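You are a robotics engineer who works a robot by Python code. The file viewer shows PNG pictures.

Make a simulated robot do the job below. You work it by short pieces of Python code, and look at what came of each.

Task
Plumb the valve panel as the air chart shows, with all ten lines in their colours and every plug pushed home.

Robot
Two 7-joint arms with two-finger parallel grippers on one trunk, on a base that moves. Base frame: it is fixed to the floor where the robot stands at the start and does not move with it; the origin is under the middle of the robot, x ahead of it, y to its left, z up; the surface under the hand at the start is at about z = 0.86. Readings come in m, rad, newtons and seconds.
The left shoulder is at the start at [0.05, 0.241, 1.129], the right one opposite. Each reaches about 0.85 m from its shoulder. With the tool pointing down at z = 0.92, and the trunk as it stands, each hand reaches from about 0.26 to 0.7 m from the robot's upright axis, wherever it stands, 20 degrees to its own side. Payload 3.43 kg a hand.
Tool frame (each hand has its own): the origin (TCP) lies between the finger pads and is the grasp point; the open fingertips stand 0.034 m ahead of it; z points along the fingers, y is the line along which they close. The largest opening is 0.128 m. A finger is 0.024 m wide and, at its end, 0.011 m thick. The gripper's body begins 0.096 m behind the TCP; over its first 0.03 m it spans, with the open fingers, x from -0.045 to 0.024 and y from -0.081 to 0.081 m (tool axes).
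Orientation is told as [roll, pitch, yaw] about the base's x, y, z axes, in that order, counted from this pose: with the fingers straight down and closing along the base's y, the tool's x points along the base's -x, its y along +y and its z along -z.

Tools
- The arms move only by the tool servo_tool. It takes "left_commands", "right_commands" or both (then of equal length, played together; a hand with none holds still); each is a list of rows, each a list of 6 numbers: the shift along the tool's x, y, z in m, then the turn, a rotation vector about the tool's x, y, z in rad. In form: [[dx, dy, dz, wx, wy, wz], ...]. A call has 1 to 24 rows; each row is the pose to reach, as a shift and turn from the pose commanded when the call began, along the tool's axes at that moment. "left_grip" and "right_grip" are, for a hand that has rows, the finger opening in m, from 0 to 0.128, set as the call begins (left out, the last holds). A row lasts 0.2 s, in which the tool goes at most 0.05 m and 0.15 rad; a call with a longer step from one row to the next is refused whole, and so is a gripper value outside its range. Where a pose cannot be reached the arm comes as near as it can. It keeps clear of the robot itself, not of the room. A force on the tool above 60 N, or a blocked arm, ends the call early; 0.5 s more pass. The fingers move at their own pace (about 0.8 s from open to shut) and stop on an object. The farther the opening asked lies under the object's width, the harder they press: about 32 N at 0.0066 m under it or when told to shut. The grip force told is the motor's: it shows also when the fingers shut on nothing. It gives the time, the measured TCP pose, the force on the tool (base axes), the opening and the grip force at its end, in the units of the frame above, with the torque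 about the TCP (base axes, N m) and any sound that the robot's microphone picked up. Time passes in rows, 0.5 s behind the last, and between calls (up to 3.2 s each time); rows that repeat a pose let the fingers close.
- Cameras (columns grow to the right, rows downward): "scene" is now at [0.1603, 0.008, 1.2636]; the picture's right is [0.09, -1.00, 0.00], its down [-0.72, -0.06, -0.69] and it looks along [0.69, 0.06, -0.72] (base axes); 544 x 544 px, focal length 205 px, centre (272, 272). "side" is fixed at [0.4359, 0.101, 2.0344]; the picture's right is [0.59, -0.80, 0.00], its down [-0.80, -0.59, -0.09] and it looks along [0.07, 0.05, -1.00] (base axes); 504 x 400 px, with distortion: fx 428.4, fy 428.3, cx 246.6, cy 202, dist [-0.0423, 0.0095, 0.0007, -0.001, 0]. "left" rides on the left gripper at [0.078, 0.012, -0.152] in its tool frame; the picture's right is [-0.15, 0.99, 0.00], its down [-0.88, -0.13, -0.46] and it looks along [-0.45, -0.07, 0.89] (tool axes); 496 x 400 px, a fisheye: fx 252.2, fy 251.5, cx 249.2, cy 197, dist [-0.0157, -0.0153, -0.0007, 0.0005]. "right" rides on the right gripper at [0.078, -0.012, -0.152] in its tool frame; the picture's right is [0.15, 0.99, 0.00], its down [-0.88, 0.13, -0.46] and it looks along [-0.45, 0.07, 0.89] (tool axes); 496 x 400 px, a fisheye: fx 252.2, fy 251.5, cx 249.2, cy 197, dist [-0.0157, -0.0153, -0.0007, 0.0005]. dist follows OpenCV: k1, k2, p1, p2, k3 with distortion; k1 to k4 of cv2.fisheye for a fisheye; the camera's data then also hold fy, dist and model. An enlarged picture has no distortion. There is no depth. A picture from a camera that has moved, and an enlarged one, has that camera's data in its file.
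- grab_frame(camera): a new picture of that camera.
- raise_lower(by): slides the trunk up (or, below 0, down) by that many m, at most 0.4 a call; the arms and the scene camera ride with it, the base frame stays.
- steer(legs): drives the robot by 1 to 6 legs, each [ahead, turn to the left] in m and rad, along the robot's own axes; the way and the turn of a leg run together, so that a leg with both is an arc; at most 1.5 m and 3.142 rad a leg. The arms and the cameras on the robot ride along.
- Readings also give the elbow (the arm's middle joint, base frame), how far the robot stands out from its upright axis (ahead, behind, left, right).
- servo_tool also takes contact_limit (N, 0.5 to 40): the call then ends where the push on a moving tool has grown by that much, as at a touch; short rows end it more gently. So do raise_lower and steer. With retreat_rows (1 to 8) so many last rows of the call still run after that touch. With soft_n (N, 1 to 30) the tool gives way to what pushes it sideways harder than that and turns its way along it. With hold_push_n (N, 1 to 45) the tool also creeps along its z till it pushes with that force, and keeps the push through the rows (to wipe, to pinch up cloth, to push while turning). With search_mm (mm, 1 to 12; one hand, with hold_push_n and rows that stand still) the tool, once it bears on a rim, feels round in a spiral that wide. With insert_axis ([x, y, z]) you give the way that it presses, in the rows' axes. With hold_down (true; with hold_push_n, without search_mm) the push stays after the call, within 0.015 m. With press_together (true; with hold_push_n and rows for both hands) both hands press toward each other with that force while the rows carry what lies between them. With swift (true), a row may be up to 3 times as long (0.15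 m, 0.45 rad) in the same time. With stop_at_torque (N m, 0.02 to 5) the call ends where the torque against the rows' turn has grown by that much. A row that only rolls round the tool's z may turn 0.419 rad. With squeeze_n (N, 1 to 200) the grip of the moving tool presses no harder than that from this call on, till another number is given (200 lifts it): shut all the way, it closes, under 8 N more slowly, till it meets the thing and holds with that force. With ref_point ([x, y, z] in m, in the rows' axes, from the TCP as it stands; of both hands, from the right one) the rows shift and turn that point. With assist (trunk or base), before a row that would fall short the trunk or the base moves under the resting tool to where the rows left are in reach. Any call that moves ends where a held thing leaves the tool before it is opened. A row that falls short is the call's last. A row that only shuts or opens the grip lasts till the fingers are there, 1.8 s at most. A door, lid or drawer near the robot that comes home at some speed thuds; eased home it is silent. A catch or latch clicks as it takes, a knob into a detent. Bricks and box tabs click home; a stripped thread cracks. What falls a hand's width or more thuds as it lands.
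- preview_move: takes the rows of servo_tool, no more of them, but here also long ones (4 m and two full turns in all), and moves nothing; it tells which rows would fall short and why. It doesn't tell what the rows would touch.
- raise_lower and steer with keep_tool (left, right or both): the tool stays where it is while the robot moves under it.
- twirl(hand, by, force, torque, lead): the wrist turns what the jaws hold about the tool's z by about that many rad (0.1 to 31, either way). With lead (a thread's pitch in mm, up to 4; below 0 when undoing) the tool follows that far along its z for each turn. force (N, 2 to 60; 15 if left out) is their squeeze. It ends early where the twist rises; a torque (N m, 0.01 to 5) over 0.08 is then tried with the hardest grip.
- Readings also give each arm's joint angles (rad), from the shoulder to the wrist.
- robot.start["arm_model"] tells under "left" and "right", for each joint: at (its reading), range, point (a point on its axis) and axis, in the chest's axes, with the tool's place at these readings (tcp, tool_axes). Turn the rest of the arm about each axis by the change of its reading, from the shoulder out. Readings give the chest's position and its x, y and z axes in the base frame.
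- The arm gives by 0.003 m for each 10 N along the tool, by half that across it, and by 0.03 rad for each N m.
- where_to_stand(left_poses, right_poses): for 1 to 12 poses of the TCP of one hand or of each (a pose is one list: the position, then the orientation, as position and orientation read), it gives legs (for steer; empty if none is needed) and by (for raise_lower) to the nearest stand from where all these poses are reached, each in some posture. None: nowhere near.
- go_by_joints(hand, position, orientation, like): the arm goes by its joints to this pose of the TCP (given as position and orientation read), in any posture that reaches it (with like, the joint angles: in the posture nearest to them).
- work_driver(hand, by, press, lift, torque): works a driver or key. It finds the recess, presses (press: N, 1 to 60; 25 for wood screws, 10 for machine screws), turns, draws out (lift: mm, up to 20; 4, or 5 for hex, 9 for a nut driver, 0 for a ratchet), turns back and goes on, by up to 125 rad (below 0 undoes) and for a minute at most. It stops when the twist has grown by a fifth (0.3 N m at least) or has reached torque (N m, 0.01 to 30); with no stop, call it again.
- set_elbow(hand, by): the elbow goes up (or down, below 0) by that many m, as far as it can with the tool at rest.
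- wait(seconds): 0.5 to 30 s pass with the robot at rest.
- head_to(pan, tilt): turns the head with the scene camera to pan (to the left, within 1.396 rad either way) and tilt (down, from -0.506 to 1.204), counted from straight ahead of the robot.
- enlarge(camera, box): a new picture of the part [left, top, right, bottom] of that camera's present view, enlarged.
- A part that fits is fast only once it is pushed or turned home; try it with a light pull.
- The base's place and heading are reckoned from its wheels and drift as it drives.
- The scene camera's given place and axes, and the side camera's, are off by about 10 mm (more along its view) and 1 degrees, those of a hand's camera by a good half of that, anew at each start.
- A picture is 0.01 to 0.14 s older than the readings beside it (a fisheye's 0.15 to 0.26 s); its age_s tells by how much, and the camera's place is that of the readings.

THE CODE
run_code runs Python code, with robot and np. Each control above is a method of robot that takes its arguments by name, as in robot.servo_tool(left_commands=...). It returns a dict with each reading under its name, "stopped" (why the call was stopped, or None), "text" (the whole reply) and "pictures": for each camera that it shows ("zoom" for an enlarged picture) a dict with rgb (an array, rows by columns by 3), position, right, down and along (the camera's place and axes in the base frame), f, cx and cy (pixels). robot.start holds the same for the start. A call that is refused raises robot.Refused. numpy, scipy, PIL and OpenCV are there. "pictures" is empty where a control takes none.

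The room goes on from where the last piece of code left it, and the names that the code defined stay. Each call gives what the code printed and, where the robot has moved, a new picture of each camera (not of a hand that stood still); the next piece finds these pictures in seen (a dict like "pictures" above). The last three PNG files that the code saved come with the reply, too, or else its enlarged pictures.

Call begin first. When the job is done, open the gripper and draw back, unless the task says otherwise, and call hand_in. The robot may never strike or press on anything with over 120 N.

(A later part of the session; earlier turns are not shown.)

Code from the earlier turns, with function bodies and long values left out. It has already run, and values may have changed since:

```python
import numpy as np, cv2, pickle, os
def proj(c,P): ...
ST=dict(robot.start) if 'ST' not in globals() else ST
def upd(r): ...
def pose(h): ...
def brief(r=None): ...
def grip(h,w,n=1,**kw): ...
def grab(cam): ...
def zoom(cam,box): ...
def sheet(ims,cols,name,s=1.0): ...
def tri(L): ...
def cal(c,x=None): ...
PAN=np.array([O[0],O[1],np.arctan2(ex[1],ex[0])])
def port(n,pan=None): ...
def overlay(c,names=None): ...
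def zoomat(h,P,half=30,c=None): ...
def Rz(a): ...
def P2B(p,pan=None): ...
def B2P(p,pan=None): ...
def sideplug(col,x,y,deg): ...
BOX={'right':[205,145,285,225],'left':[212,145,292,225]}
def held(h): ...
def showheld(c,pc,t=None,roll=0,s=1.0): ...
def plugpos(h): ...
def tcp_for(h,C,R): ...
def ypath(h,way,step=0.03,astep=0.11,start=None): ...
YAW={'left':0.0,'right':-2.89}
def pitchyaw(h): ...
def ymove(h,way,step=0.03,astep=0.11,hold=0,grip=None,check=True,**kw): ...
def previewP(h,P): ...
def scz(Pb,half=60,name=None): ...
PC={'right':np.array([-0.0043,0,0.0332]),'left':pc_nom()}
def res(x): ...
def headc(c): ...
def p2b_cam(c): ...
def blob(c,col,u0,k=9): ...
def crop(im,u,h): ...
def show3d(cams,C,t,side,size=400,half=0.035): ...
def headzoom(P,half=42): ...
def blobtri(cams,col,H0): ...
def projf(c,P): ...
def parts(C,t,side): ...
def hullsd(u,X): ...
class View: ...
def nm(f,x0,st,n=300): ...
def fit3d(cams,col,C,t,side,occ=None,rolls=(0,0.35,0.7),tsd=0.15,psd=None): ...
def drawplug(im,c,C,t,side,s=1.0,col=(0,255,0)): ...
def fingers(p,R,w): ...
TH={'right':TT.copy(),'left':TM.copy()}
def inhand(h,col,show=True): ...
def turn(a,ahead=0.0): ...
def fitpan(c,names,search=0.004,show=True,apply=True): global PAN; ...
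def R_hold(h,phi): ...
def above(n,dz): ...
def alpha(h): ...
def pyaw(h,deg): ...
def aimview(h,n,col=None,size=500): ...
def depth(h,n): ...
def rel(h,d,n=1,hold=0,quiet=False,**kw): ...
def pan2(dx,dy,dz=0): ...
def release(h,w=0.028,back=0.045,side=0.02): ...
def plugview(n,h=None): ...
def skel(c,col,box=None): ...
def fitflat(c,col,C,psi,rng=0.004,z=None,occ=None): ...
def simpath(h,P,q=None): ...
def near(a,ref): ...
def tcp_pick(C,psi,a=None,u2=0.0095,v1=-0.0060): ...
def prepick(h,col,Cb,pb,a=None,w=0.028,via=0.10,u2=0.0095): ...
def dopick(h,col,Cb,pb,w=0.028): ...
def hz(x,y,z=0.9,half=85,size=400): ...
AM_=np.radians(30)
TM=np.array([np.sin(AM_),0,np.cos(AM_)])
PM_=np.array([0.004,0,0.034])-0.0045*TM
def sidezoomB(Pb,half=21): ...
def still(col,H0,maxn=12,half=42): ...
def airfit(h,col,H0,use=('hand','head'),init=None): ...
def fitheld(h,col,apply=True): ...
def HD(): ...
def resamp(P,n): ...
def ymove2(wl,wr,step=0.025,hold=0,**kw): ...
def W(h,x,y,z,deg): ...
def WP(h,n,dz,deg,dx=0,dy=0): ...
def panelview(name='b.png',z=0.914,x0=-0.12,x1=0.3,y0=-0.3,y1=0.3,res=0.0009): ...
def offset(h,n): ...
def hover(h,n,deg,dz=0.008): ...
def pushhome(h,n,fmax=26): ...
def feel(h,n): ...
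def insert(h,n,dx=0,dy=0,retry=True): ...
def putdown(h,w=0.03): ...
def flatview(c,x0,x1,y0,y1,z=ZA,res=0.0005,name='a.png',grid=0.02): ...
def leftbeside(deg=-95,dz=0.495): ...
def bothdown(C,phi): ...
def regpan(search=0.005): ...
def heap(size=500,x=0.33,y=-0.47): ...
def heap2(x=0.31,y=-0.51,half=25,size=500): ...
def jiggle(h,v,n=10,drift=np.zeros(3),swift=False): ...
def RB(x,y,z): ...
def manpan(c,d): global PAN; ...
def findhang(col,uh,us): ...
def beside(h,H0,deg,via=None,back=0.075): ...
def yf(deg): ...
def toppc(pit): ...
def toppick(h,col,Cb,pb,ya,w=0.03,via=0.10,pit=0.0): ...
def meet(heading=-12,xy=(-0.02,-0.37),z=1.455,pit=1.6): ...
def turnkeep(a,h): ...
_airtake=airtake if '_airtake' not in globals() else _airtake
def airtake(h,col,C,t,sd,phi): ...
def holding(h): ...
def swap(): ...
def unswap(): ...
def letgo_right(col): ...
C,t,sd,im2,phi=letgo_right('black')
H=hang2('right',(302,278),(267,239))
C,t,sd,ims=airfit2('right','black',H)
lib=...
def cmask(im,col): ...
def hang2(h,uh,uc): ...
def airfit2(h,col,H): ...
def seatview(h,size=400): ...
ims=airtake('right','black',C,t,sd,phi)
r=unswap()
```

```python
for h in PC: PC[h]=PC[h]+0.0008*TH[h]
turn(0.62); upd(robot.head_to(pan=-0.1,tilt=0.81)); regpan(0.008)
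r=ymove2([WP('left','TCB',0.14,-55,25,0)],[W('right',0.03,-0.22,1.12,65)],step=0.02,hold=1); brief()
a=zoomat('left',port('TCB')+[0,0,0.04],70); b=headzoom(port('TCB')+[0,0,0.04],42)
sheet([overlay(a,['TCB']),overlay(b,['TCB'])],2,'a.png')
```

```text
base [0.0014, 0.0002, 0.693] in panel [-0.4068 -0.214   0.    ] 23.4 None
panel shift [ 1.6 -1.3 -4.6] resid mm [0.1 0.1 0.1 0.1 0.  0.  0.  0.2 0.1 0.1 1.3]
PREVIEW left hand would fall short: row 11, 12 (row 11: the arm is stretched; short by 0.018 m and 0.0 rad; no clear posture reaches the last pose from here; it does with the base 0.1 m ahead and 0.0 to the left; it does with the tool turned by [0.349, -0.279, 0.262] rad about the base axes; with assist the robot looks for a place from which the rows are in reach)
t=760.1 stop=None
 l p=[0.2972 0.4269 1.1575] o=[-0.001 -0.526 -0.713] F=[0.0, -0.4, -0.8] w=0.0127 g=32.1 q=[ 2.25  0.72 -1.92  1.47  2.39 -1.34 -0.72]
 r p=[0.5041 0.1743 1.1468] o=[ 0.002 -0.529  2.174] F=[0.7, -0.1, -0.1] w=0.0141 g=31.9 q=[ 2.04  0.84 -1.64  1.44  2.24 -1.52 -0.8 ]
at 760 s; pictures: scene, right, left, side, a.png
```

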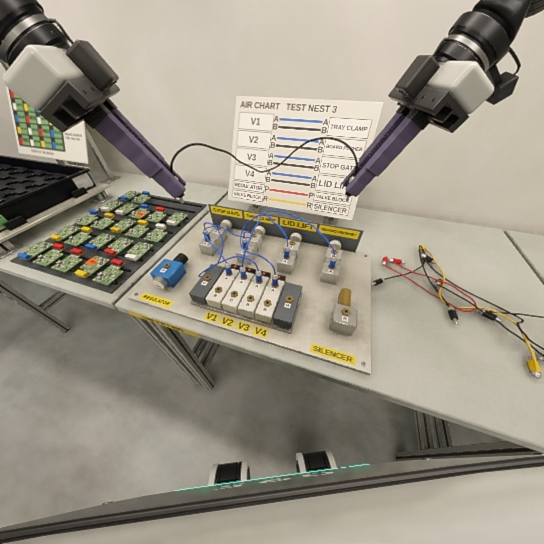

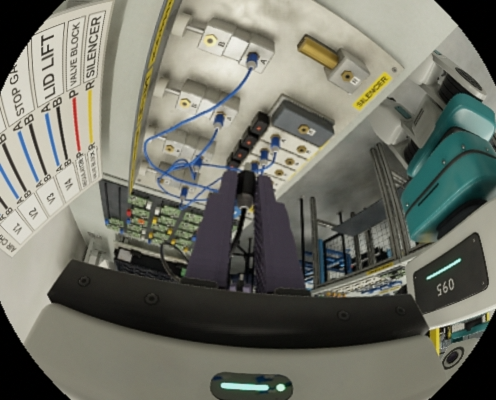

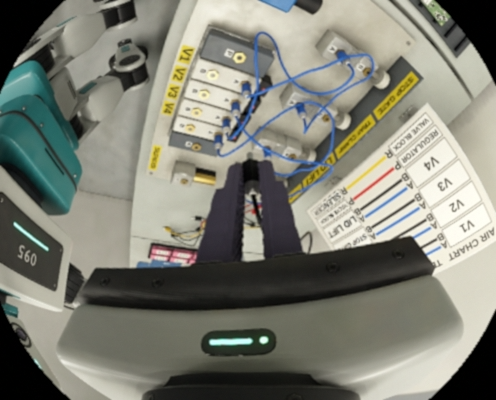

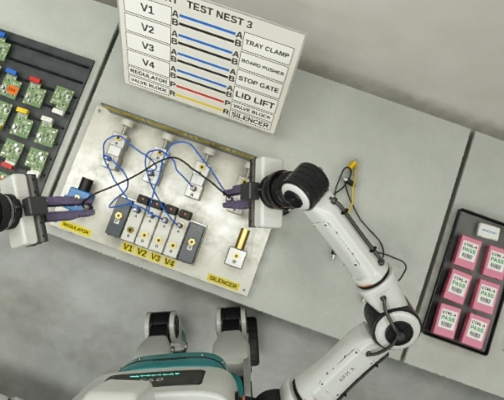

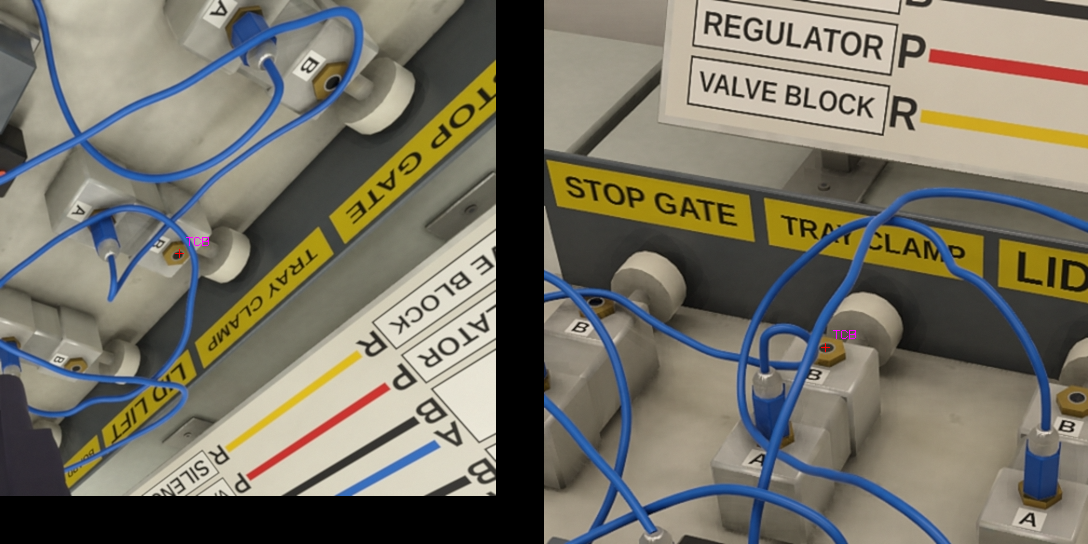

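```python
turn(-0.28); upd(robot.head_to(pan=0.1,tilt=0.81)); regpan(0.006)
r=ymove2([WP('left','TCB',0.14,-60,28,0)],[W('right',0.03,-0.24,1.11,70)],step=0.02,hold=1); assert r is not None
r=ymove2([WP('left','TCB',0.022,-60,28,0)],[W('right',0.0,-0.24,1.06,70)],step=0.01,contact_limit=6); assert r is not None and not r['stopped']
r=ymove('left',[WP('left','TCB',0.012,-60,3,0)],step=0.005,contact_limit=6); assert r is not None and not r['stopped']
ims=hover('left','TCB',-60); brief(); panelview(); sheet(ims,2,'a.png')
```

```text
base [0.0002, -0.0005, 0.42] in panel [-0.4083 -0.2144  0.    ] 8.0 None
panel shift [-0.6  0.7  1.7] resid mm [0.1 0.1 0.1 0.  0.  0.  0.1 0.  0.  0.  0.1]
offset [ 0.1 -0.5  8.9] port seen off [ 0.8 -2.2]
left TCB tip-port mm (panel axes) [ 0.2 -1.5  8.9] tilt deg [0.3 0.1]
t=772.6 stop=None
 l p=[0.4938 0.4385 0.9734] o=[ 0.005 -0.516 -0.765] F=[-0.4, -0.7, -0.4] w=0.0127 g=32.0 q=[ 1.84  0.64 -2.    1.12  2.28 -1.08 -0.9 ]
 r p=[0.3983 0.0751 1.0881] o=[-0.003 -0.556  1.502] F=[-0.3, -0.4, 0.1] w=0.0140 g=31.4 q=[ 2.16  0.93 -1.74  2.18  1.94 -1.08  0.16]
at 773 s; pictures: scene, right, left, side, b.png, a.png
```

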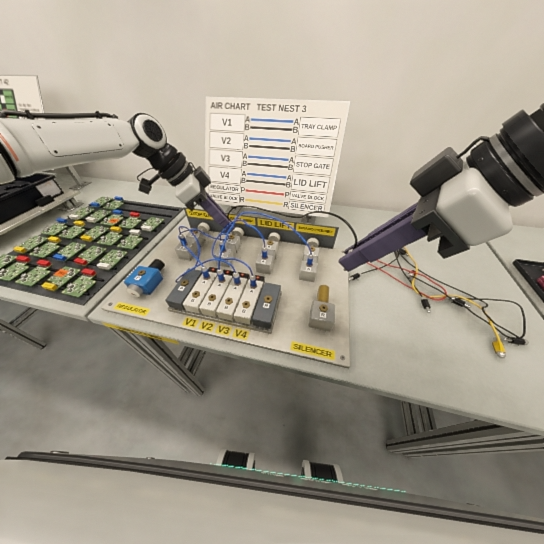

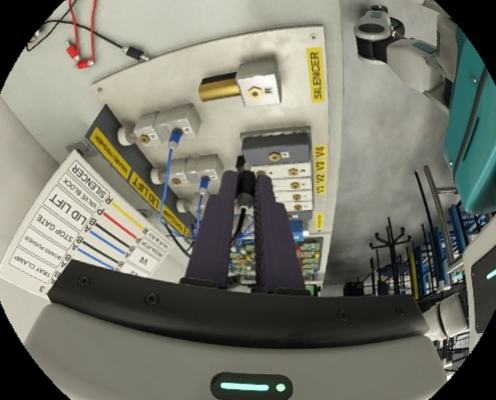

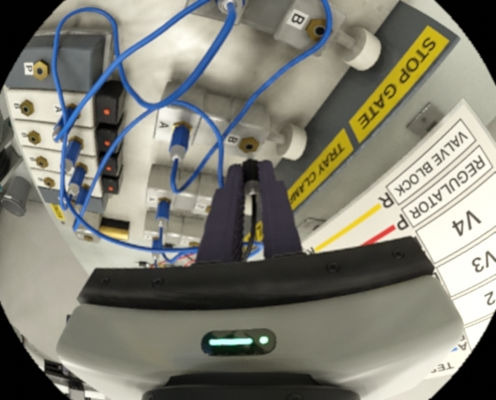

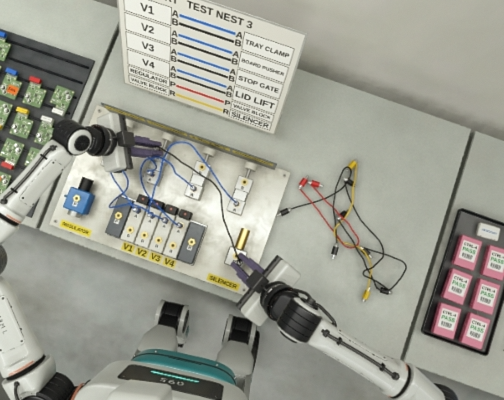

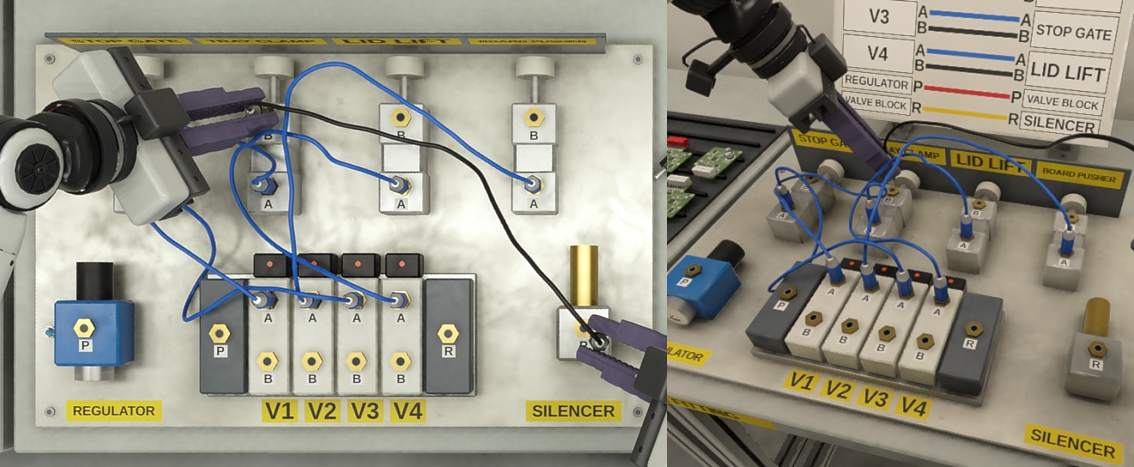

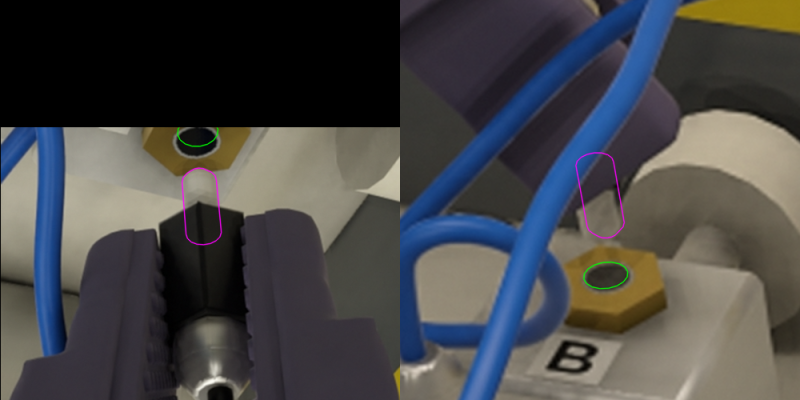

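```python
ok=insert('left','TCB'); print(ok)
assert ok
grip('left',0.026,3); p,R=pose('left'); rel('left',-R[:,2]*0.05,4); rel('left',pan2(0,20,120),5)
ymove('left',[W('left',0.0,0.25,1.16,-40)])
ims=plugview('TCB')
ymove('right',[W('right',0.03,-0.15,1.08,65)])
turnkeep(0.45,'right'); upd(robot.head_to(pan=-0.2,tilt=0.81)); regpan(0.008)
P=ypath('right',[WP('right','V1B',0.10,25,-20,0),WP('right','V1B',-0.012,25)]); print(simpath('right',P)[::4].round(2),previewP('right',P))
sheet(ims,1,'a.png')
```

```text
first stop: depth 4.5 stopped None [-0.8, 0.3, 0.0]
push: depth 8.8 free None [-3.3  2.3 12.2]
push: depth 12.6 free snap [-3.8  1.7 12.1]
eased [-0.6  1.6  0.8] depth 12.7; pull [-0.7 -0.5 -8.6] depth 12.2
True
heading 33.0 None
panel shift [ 2.4 -2.4 -7.4] resid mm [ 0.2  0.1  0.1  0.1  0.   0.   0.   0.1 11.   0.   0.1]
[[ 2.35  1.05 -1.8   2.33  1.75 -1.26  0.83  0.    0.  ]
 [ 2.32  0.46 -1.84  2.14  1.62 -1.27  1.56  0.    0.  ]
 [ 2.23  0.04 -1.9   1.83  1.61 -1.31  1.88  0.    0.  ]] None
at 800 s; pictures: scene, right, left, side, a.png
```

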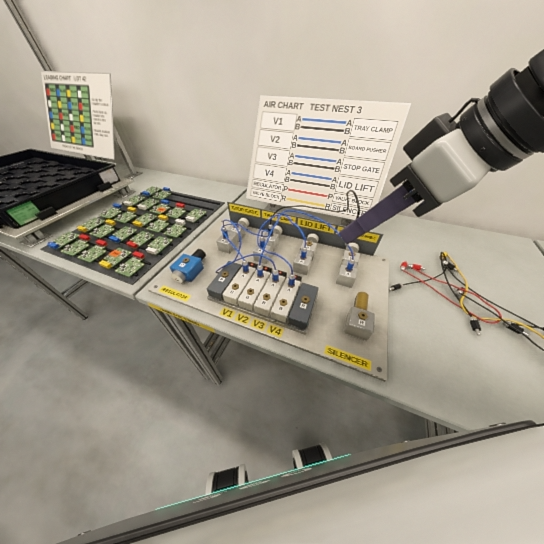

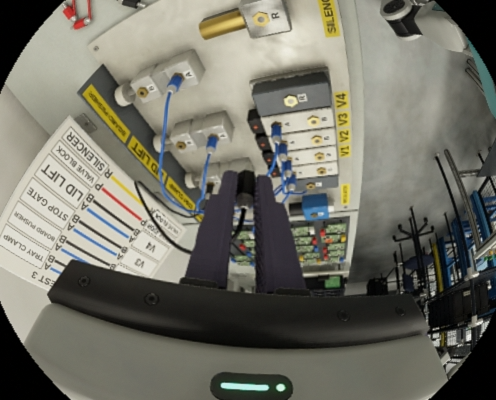

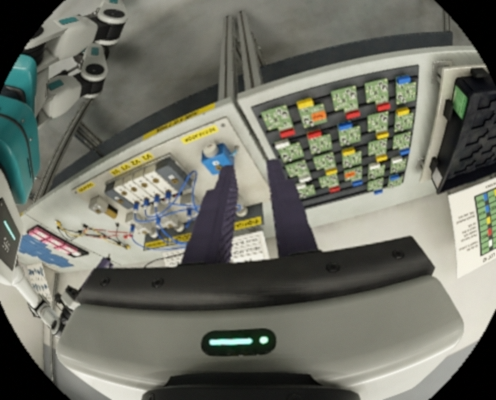

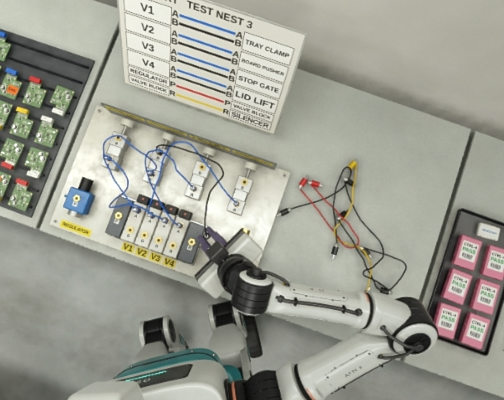

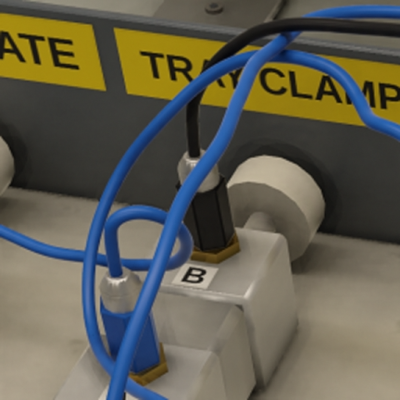

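```python
r=ymove('right',[WP('right','V1B',0.10,25,-20,0),WP('right','V1B',0.03,20,-8,0)],step=0.015); assert r is not None and not r['stopped']
ims=hover('right','V1B',20)
ok=insert('right','V1B'); print(ok)
if ok:
    release('right',w=0.026,side=0.01); rel('right',pan2(0,-30,90),4); ymove('right',[W('right',-0.02,-0.28,1.13,60)])
sheet(ims+plugview('V1B'),3,'a.png'); panelview()
```

```text
offset [ 0.4 -0.2  8.1] port seen off [-1.1 -0.9]
right V1B tip-port mm (panel axes) [ 0.  -0.8  8.2] tilt deg [-0. -0.]
first stop: depth 5.2 stopped None [-1.7, -1.3, -1.5]
push: depth 10.4 free None [-2.7 -3.1 10.4]
push: depth 10.7 free snap [-4.8 -5.6 17.1]
eased [-3.6 -1.5  0.6] depth 11.9; pull [-2.7  0.3 -5.7] depth 12.0
True
at 824 s; pictures: scene, right, side, a.png, b.png
```

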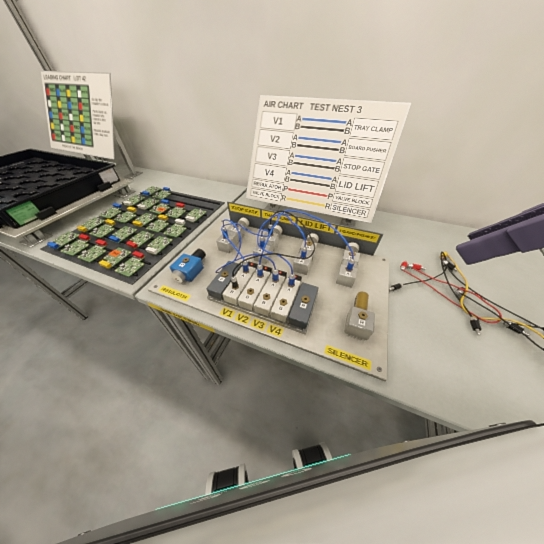

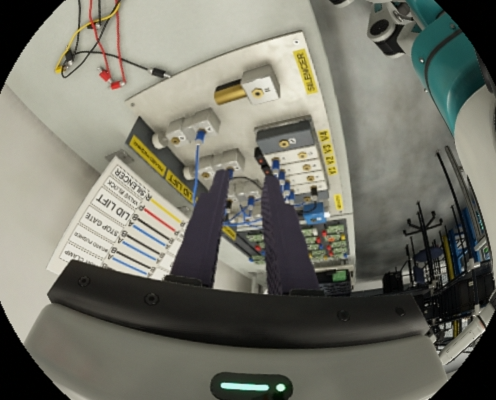

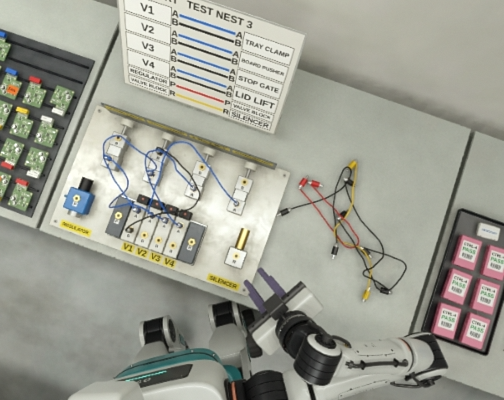

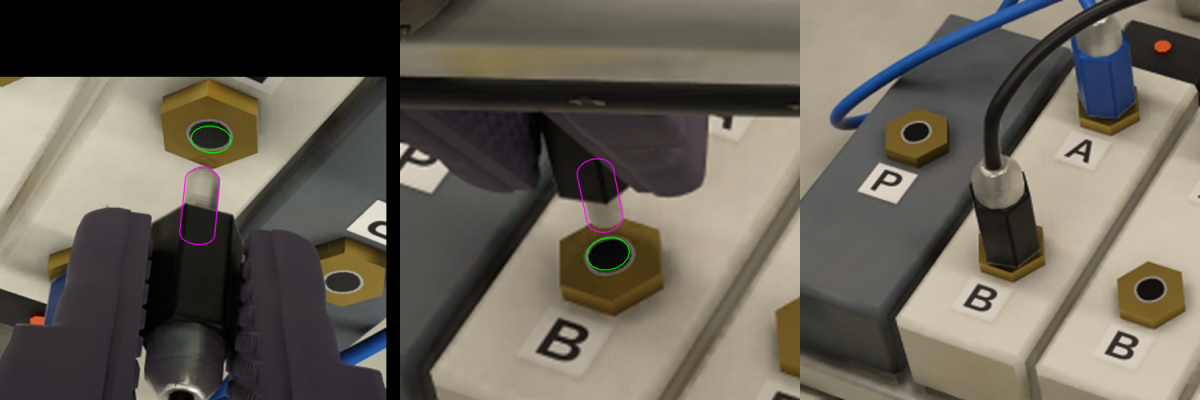

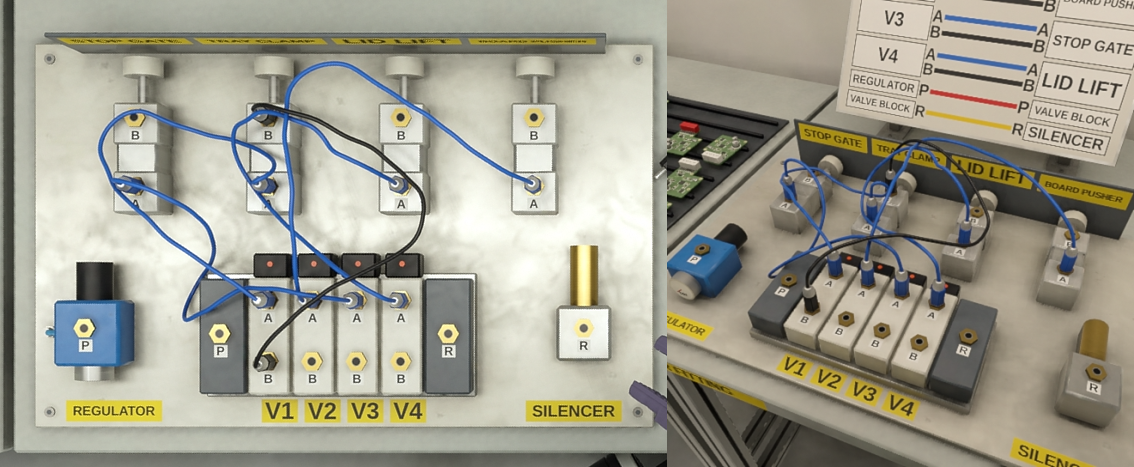

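```python
ymove('left',[(RB(0.42,0.36,1.15),-AM_,HD()-1.2)])
Cp,psi,im=sideplug('black',0.107,-0.472,181)
turn(-0.52); upd(robot.head_to(pan=-0.2,tilt=0.81)); regpan(0.008)
Cb=P2B(Cp); pb=psi+PAN[2]; ya=near(pb+np.pi,-5.8)
ims=toppick('right','black',Cb,pb,ya); assert holding('right')
for w in ([(P2B([0.04,-0.46,0.95]),0.1,yf(-170))],[(P2B([0.05,-0.46,1.06]),0.4,yf(-120))],[(P2B([0.10,-0.46,1.18]),0.95,yf(-50))]):
    r=ymove('right',w,step=0.012,hold=1,contact_limit=6); assert r is not None and not r['stopped']
    ims.append(hz(0.18,-0.46,0.92,65,500))
sheet(ims[1:],3,'a.png'); brief()
```

```text
plug [ 0.1066 -0.472   0.8668] 184.5 score 0.41
base [-0.0017, 0.0023, 0.346] in panel [-0.4094 -0.2114  0.    ] 4.1 None
panel shift [-1.7  1.3  5.1] resid mm [0.1 0.1 0.1 0.  0.1 0.1 0.5 0.1]
hand fit [-0.3 -0.5  0. ] -1.2 score 1.11
touch True 0.5 mm
width 0.0147
t=852.6 stop=None
 l p=[0.2686 0.4907 1.176 ] o=[ 0.    -0.522 -0.853] F=[0.3, -1.0, 0.1] w=0.0257 g=0.0 q=[ 2.46  1.29 -1.92  1.54  2.22 -1.74 -0.78]
 r p=[ 0.5389 -0.0828  1.1954] o=[-0.005  0.95   2.547] F=[-0.1, 0.8, -0.8] w=0.0147 g=31.8 q=[ 2.55  0.47 -2.11  1.91  1.54 -1.8  -1.11]
at 853 s; pictures: scene, right, left, side, a.png
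```

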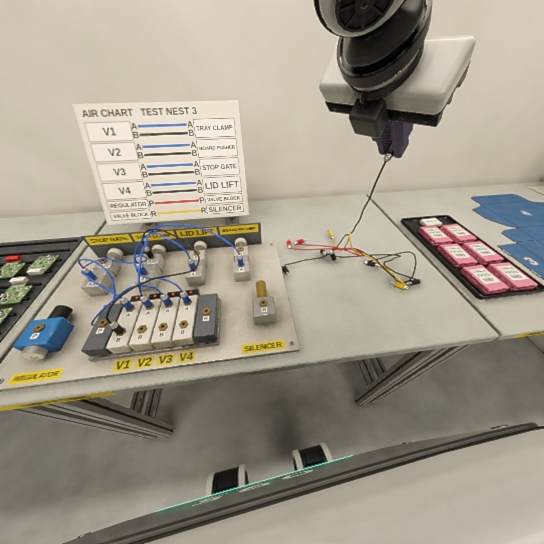

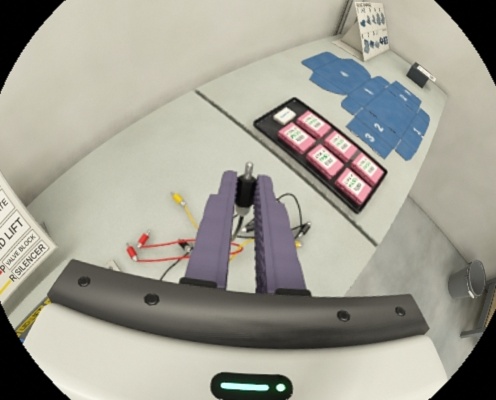

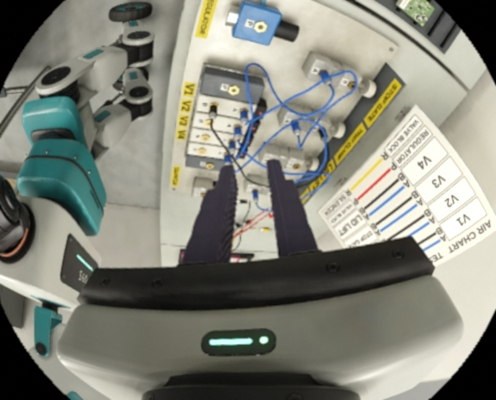

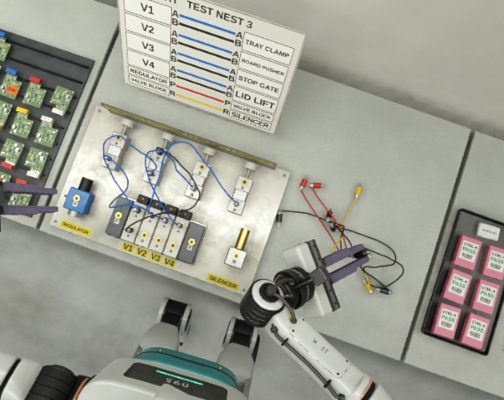

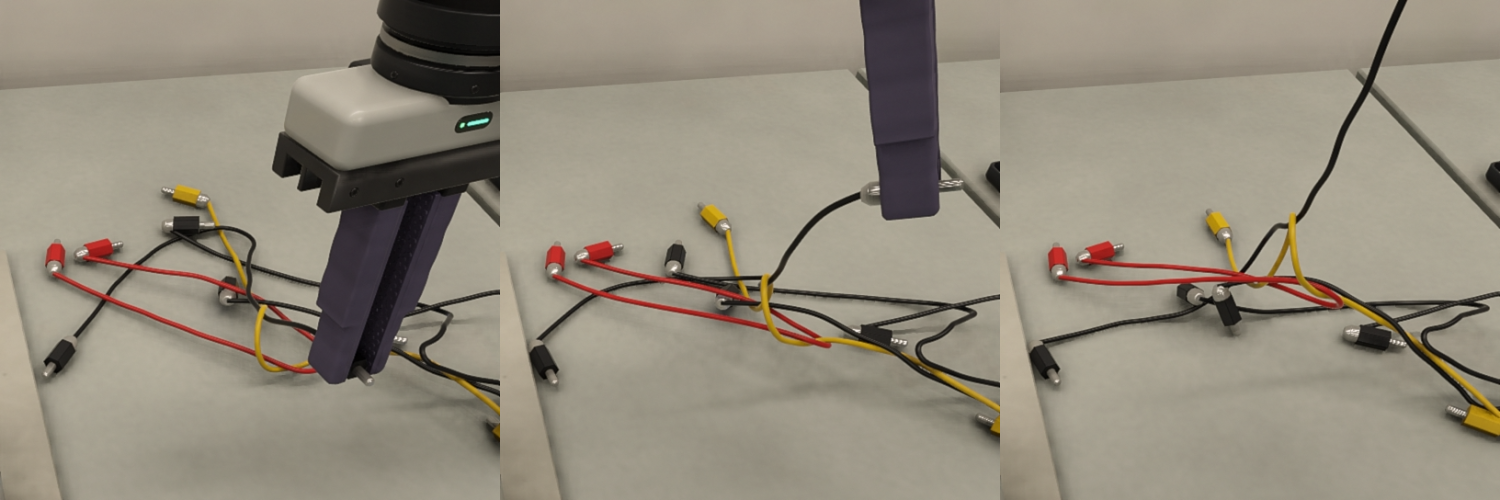

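```python
ims=[]
for w in ([(P2B([0.08,-0.46,1.26]),1.25,yf(-15))],[(P2B([0.05,-0.46,1.33]),1.5,yf(5))]):
    r=ymove('right',w,step=0.012,hold=2,contact_limit=6); assert r is not None and not r['stopped']
    ims.append(hz(0.14,-0.46,0.95,60,600))
sheet(ims,2,'a.png')
```

```text
at 860 s; pictures: scene, right, side, a.png
```

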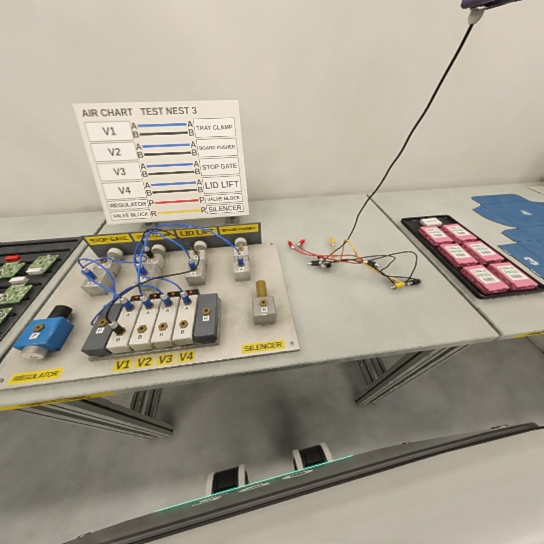

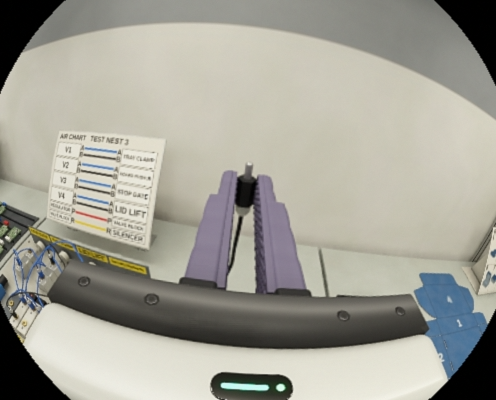

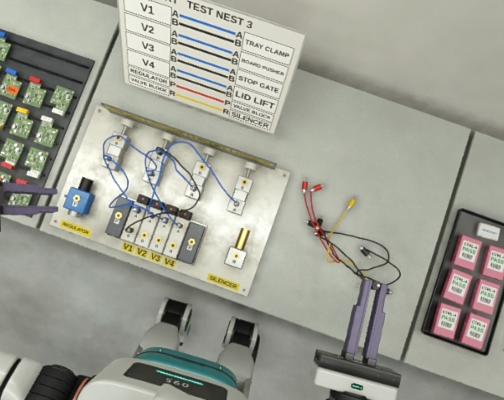

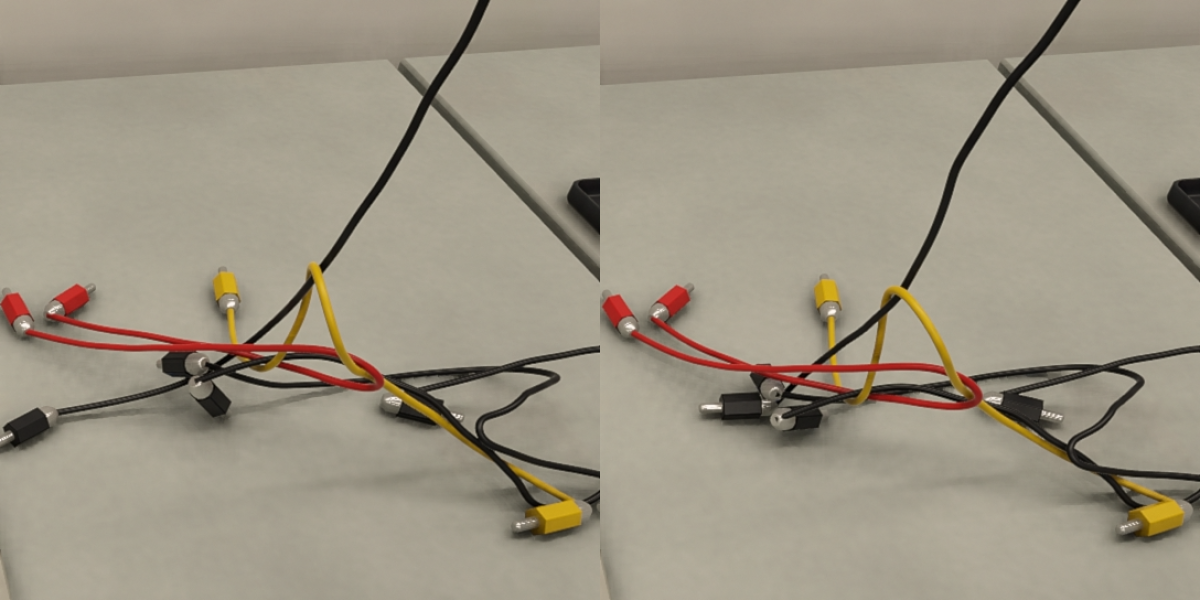

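```python
import ast
src={}
for i in range(0,40):
    try: s=open(f'lib{i}.py').read()
    except: continue
    try:
        t=ast.parse(s)
    except Exception as e:
        print(i,e); continue
    for n in t.body:
        if isinstance(n,ast.FunctionDef): src[n.name]=(i,ast.get_source_segment(s,n))
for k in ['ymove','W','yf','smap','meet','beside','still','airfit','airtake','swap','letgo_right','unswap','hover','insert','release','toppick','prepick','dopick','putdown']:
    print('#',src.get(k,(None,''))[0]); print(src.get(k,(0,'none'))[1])
```

```text
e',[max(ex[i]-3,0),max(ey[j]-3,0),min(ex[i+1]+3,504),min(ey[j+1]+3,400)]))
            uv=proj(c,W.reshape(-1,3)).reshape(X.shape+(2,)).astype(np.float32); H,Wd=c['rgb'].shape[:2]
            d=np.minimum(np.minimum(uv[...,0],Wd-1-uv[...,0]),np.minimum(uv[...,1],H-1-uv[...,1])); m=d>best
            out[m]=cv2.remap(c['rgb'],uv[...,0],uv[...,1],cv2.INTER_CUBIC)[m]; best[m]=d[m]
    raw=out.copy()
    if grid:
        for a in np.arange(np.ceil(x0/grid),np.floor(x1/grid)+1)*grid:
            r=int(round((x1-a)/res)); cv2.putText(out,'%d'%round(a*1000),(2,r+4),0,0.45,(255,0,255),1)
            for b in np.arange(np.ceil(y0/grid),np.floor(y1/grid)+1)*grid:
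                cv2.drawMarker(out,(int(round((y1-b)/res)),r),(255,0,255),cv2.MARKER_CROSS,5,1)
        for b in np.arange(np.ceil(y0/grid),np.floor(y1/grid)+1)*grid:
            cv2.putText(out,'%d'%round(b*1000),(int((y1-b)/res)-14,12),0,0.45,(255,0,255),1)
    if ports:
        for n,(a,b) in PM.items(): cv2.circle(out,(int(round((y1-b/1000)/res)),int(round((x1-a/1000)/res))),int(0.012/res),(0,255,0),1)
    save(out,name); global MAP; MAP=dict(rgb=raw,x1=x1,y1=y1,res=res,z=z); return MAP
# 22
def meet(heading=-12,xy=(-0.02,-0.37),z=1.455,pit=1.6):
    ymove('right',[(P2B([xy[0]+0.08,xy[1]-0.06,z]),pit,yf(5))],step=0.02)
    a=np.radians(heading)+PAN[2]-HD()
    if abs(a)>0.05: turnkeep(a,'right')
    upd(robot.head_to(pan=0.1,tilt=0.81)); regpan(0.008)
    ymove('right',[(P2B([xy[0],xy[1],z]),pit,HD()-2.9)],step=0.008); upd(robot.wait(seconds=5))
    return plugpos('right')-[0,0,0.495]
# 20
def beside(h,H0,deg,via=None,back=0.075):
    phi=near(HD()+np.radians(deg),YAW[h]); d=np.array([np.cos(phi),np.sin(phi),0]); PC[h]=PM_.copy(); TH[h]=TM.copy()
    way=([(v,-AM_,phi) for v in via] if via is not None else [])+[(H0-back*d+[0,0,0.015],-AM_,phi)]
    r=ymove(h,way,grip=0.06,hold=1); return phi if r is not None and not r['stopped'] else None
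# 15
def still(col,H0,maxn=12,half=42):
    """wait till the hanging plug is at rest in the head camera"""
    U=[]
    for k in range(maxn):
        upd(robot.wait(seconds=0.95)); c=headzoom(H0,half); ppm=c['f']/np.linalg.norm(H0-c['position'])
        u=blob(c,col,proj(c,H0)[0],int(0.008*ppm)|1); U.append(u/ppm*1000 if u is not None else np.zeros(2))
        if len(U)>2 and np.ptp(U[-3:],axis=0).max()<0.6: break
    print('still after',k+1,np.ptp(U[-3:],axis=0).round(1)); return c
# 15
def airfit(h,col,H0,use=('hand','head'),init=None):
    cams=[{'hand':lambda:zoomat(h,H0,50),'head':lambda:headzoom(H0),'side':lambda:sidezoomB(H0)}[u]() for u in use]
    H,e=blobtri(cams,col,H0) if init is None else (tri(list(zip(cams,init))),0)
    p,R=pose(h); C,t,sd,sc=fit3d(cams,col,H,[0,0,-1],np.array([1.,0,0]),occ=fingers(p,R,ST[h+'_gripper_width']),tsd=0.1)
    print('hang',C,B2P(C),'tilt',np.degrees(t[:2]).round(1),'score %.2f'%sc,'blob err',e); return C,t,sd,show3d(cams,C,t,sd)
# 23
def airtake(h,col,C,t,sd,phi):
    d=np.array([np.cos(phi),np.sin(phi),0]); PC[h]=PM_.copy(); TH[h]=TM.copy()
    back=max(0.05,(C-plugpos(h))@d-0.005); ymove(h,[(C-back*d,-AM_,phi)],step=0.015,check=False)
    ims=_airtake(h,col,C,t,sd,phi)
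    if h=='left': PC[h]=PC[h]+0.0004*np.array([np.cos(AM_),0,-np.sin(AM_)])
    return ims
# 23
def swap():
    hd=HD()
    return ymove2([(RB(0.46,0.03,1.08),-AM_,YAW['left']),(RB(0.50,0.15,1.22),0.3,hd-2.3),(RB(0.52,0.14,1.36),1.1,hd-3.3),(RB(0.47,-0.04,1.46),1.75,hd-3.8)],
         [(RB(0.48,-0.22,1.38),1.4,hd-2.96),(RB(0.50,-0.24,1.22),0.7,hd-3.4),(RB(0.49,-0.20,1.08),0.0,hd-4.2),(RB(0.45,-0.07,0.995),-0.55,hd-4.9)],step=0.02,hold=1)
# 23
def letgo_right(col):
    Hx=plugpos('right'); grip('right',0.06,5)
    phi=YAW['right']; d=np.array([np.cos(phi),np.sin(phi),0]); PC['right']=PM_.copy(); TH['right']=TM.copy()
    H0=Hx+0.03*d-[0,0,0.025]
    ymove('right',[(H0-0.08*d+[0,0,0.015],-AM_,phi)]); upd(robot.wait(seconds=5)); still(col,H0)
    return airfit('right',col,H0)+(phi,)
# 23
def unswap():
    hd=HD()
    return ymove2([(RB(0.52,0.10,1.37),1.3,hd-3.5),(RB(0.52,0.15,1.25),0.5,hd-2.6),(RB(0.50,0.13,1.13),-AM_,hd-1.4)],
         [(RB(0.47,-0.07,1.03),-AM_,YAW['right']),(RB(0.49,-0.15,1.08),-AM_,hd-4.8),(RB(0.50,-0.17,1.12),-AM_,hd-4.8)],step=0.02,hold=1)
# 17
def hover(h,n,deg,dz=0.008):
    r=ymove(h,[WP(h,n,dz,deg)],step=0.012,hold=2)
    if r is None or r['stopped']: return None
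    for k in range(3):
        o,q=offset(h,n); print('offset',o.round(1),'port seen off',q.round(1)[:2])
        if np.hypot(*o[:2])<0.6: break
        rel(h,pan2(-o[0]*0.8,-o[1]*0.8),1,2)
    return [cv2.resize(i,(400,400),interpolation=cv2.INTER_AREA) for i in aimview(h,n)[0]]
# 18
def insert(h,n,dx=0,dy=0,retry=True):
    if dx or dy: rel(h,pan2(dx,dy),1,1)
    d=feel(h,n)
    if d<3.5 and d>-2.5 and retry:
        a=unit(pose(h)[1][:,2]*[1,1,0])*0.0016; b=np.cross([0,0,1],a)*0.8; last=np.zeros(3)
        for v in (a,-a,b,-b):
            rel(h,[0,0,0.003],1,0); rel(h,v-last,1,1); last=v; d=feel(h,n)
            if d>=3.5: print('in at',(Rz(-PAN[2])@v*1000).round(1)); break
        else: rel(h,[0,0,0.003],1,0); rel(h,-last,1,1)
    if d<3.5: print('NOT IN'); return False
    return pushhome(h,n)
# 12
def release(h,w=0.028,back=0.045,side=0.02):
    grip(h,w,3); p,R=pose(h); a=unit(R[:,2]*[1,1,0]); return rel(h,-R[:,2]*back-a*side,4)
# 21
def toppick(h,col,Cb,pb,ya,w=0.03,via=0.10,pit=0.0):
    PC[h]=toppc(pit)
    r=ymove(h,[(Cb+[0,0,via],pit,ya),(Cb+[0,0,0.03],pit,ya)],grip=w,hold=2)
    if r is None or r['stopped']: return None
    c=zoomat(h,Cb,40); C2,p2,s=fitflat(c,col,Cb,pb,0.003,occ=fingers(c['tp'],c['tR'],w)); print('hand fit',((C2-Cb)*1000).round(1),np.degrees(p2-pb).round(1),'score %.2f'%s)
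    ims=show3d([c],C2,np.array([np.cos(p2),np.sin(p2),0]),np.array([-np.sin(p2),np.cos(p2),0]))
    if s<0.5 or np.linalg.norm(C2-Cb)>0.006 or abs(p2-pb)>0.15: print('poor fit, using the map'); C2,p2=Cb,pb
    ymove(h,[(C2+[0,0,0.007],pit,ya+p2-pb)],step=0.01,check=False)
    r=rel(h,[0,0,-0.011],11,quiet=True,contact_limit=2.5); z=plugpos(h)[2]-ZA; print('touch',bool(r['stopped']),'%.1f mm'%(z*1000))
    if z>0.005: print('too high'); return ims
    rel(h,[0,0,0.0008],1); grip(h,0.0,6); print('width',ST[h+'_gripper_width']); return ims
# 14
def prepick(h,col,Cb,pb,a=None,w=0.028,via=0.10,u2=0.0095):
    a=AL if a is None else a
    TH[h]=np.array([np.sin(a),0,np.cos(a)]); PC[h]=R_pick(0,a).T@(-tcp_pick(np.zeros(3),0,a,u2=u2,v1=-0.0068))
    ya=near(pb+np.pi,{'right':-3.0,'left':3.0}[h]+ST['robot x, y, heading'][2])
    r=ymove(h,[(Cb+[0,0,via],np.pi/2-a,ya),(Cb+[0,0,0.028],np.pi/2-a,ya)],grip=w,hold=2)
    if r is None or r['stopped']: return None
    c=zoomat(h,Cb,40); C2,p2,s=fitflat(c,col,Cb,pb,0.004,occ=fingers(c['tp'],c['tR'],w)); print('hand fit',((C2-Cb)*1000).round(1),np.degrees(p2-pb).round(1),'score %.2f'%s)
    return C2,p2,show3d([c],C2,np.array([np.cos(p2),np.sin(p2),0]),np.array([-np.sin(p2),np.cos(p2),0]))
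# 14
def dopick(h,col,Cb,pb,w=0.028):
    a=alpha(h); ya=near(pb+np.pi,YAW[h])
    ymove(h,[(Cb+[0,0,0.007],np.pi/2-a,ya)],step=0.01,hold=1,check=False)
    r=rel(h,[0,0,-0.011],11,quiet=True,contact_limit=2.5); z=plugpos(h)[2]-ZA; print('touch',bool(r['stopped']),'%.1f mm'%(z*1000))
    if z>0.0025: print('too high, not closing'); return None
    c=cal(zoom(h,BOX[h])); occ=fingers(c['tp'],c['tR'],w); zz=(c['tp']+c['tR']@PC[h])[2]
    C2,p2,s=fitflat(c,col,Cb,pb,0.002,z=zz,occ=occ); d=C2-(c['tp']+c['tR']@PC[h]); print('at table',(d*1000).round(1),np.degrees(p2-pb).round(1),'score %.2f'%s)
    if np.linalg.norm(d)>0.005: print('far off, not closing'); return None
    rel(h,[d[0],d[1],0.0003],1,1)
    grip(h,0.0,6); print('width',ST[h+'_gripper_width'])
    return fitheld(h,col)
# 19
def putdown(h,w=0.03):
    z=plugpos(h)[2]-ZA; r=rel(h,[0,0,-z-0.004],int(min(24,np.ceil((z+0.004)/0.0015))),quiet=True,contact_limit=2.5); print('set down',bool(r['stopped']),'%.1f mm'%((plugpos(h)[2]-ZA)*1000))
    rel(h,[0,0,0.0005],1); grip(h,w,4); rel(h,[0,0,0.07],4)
at 860 s; pictures: none, as the robot has not moved
```

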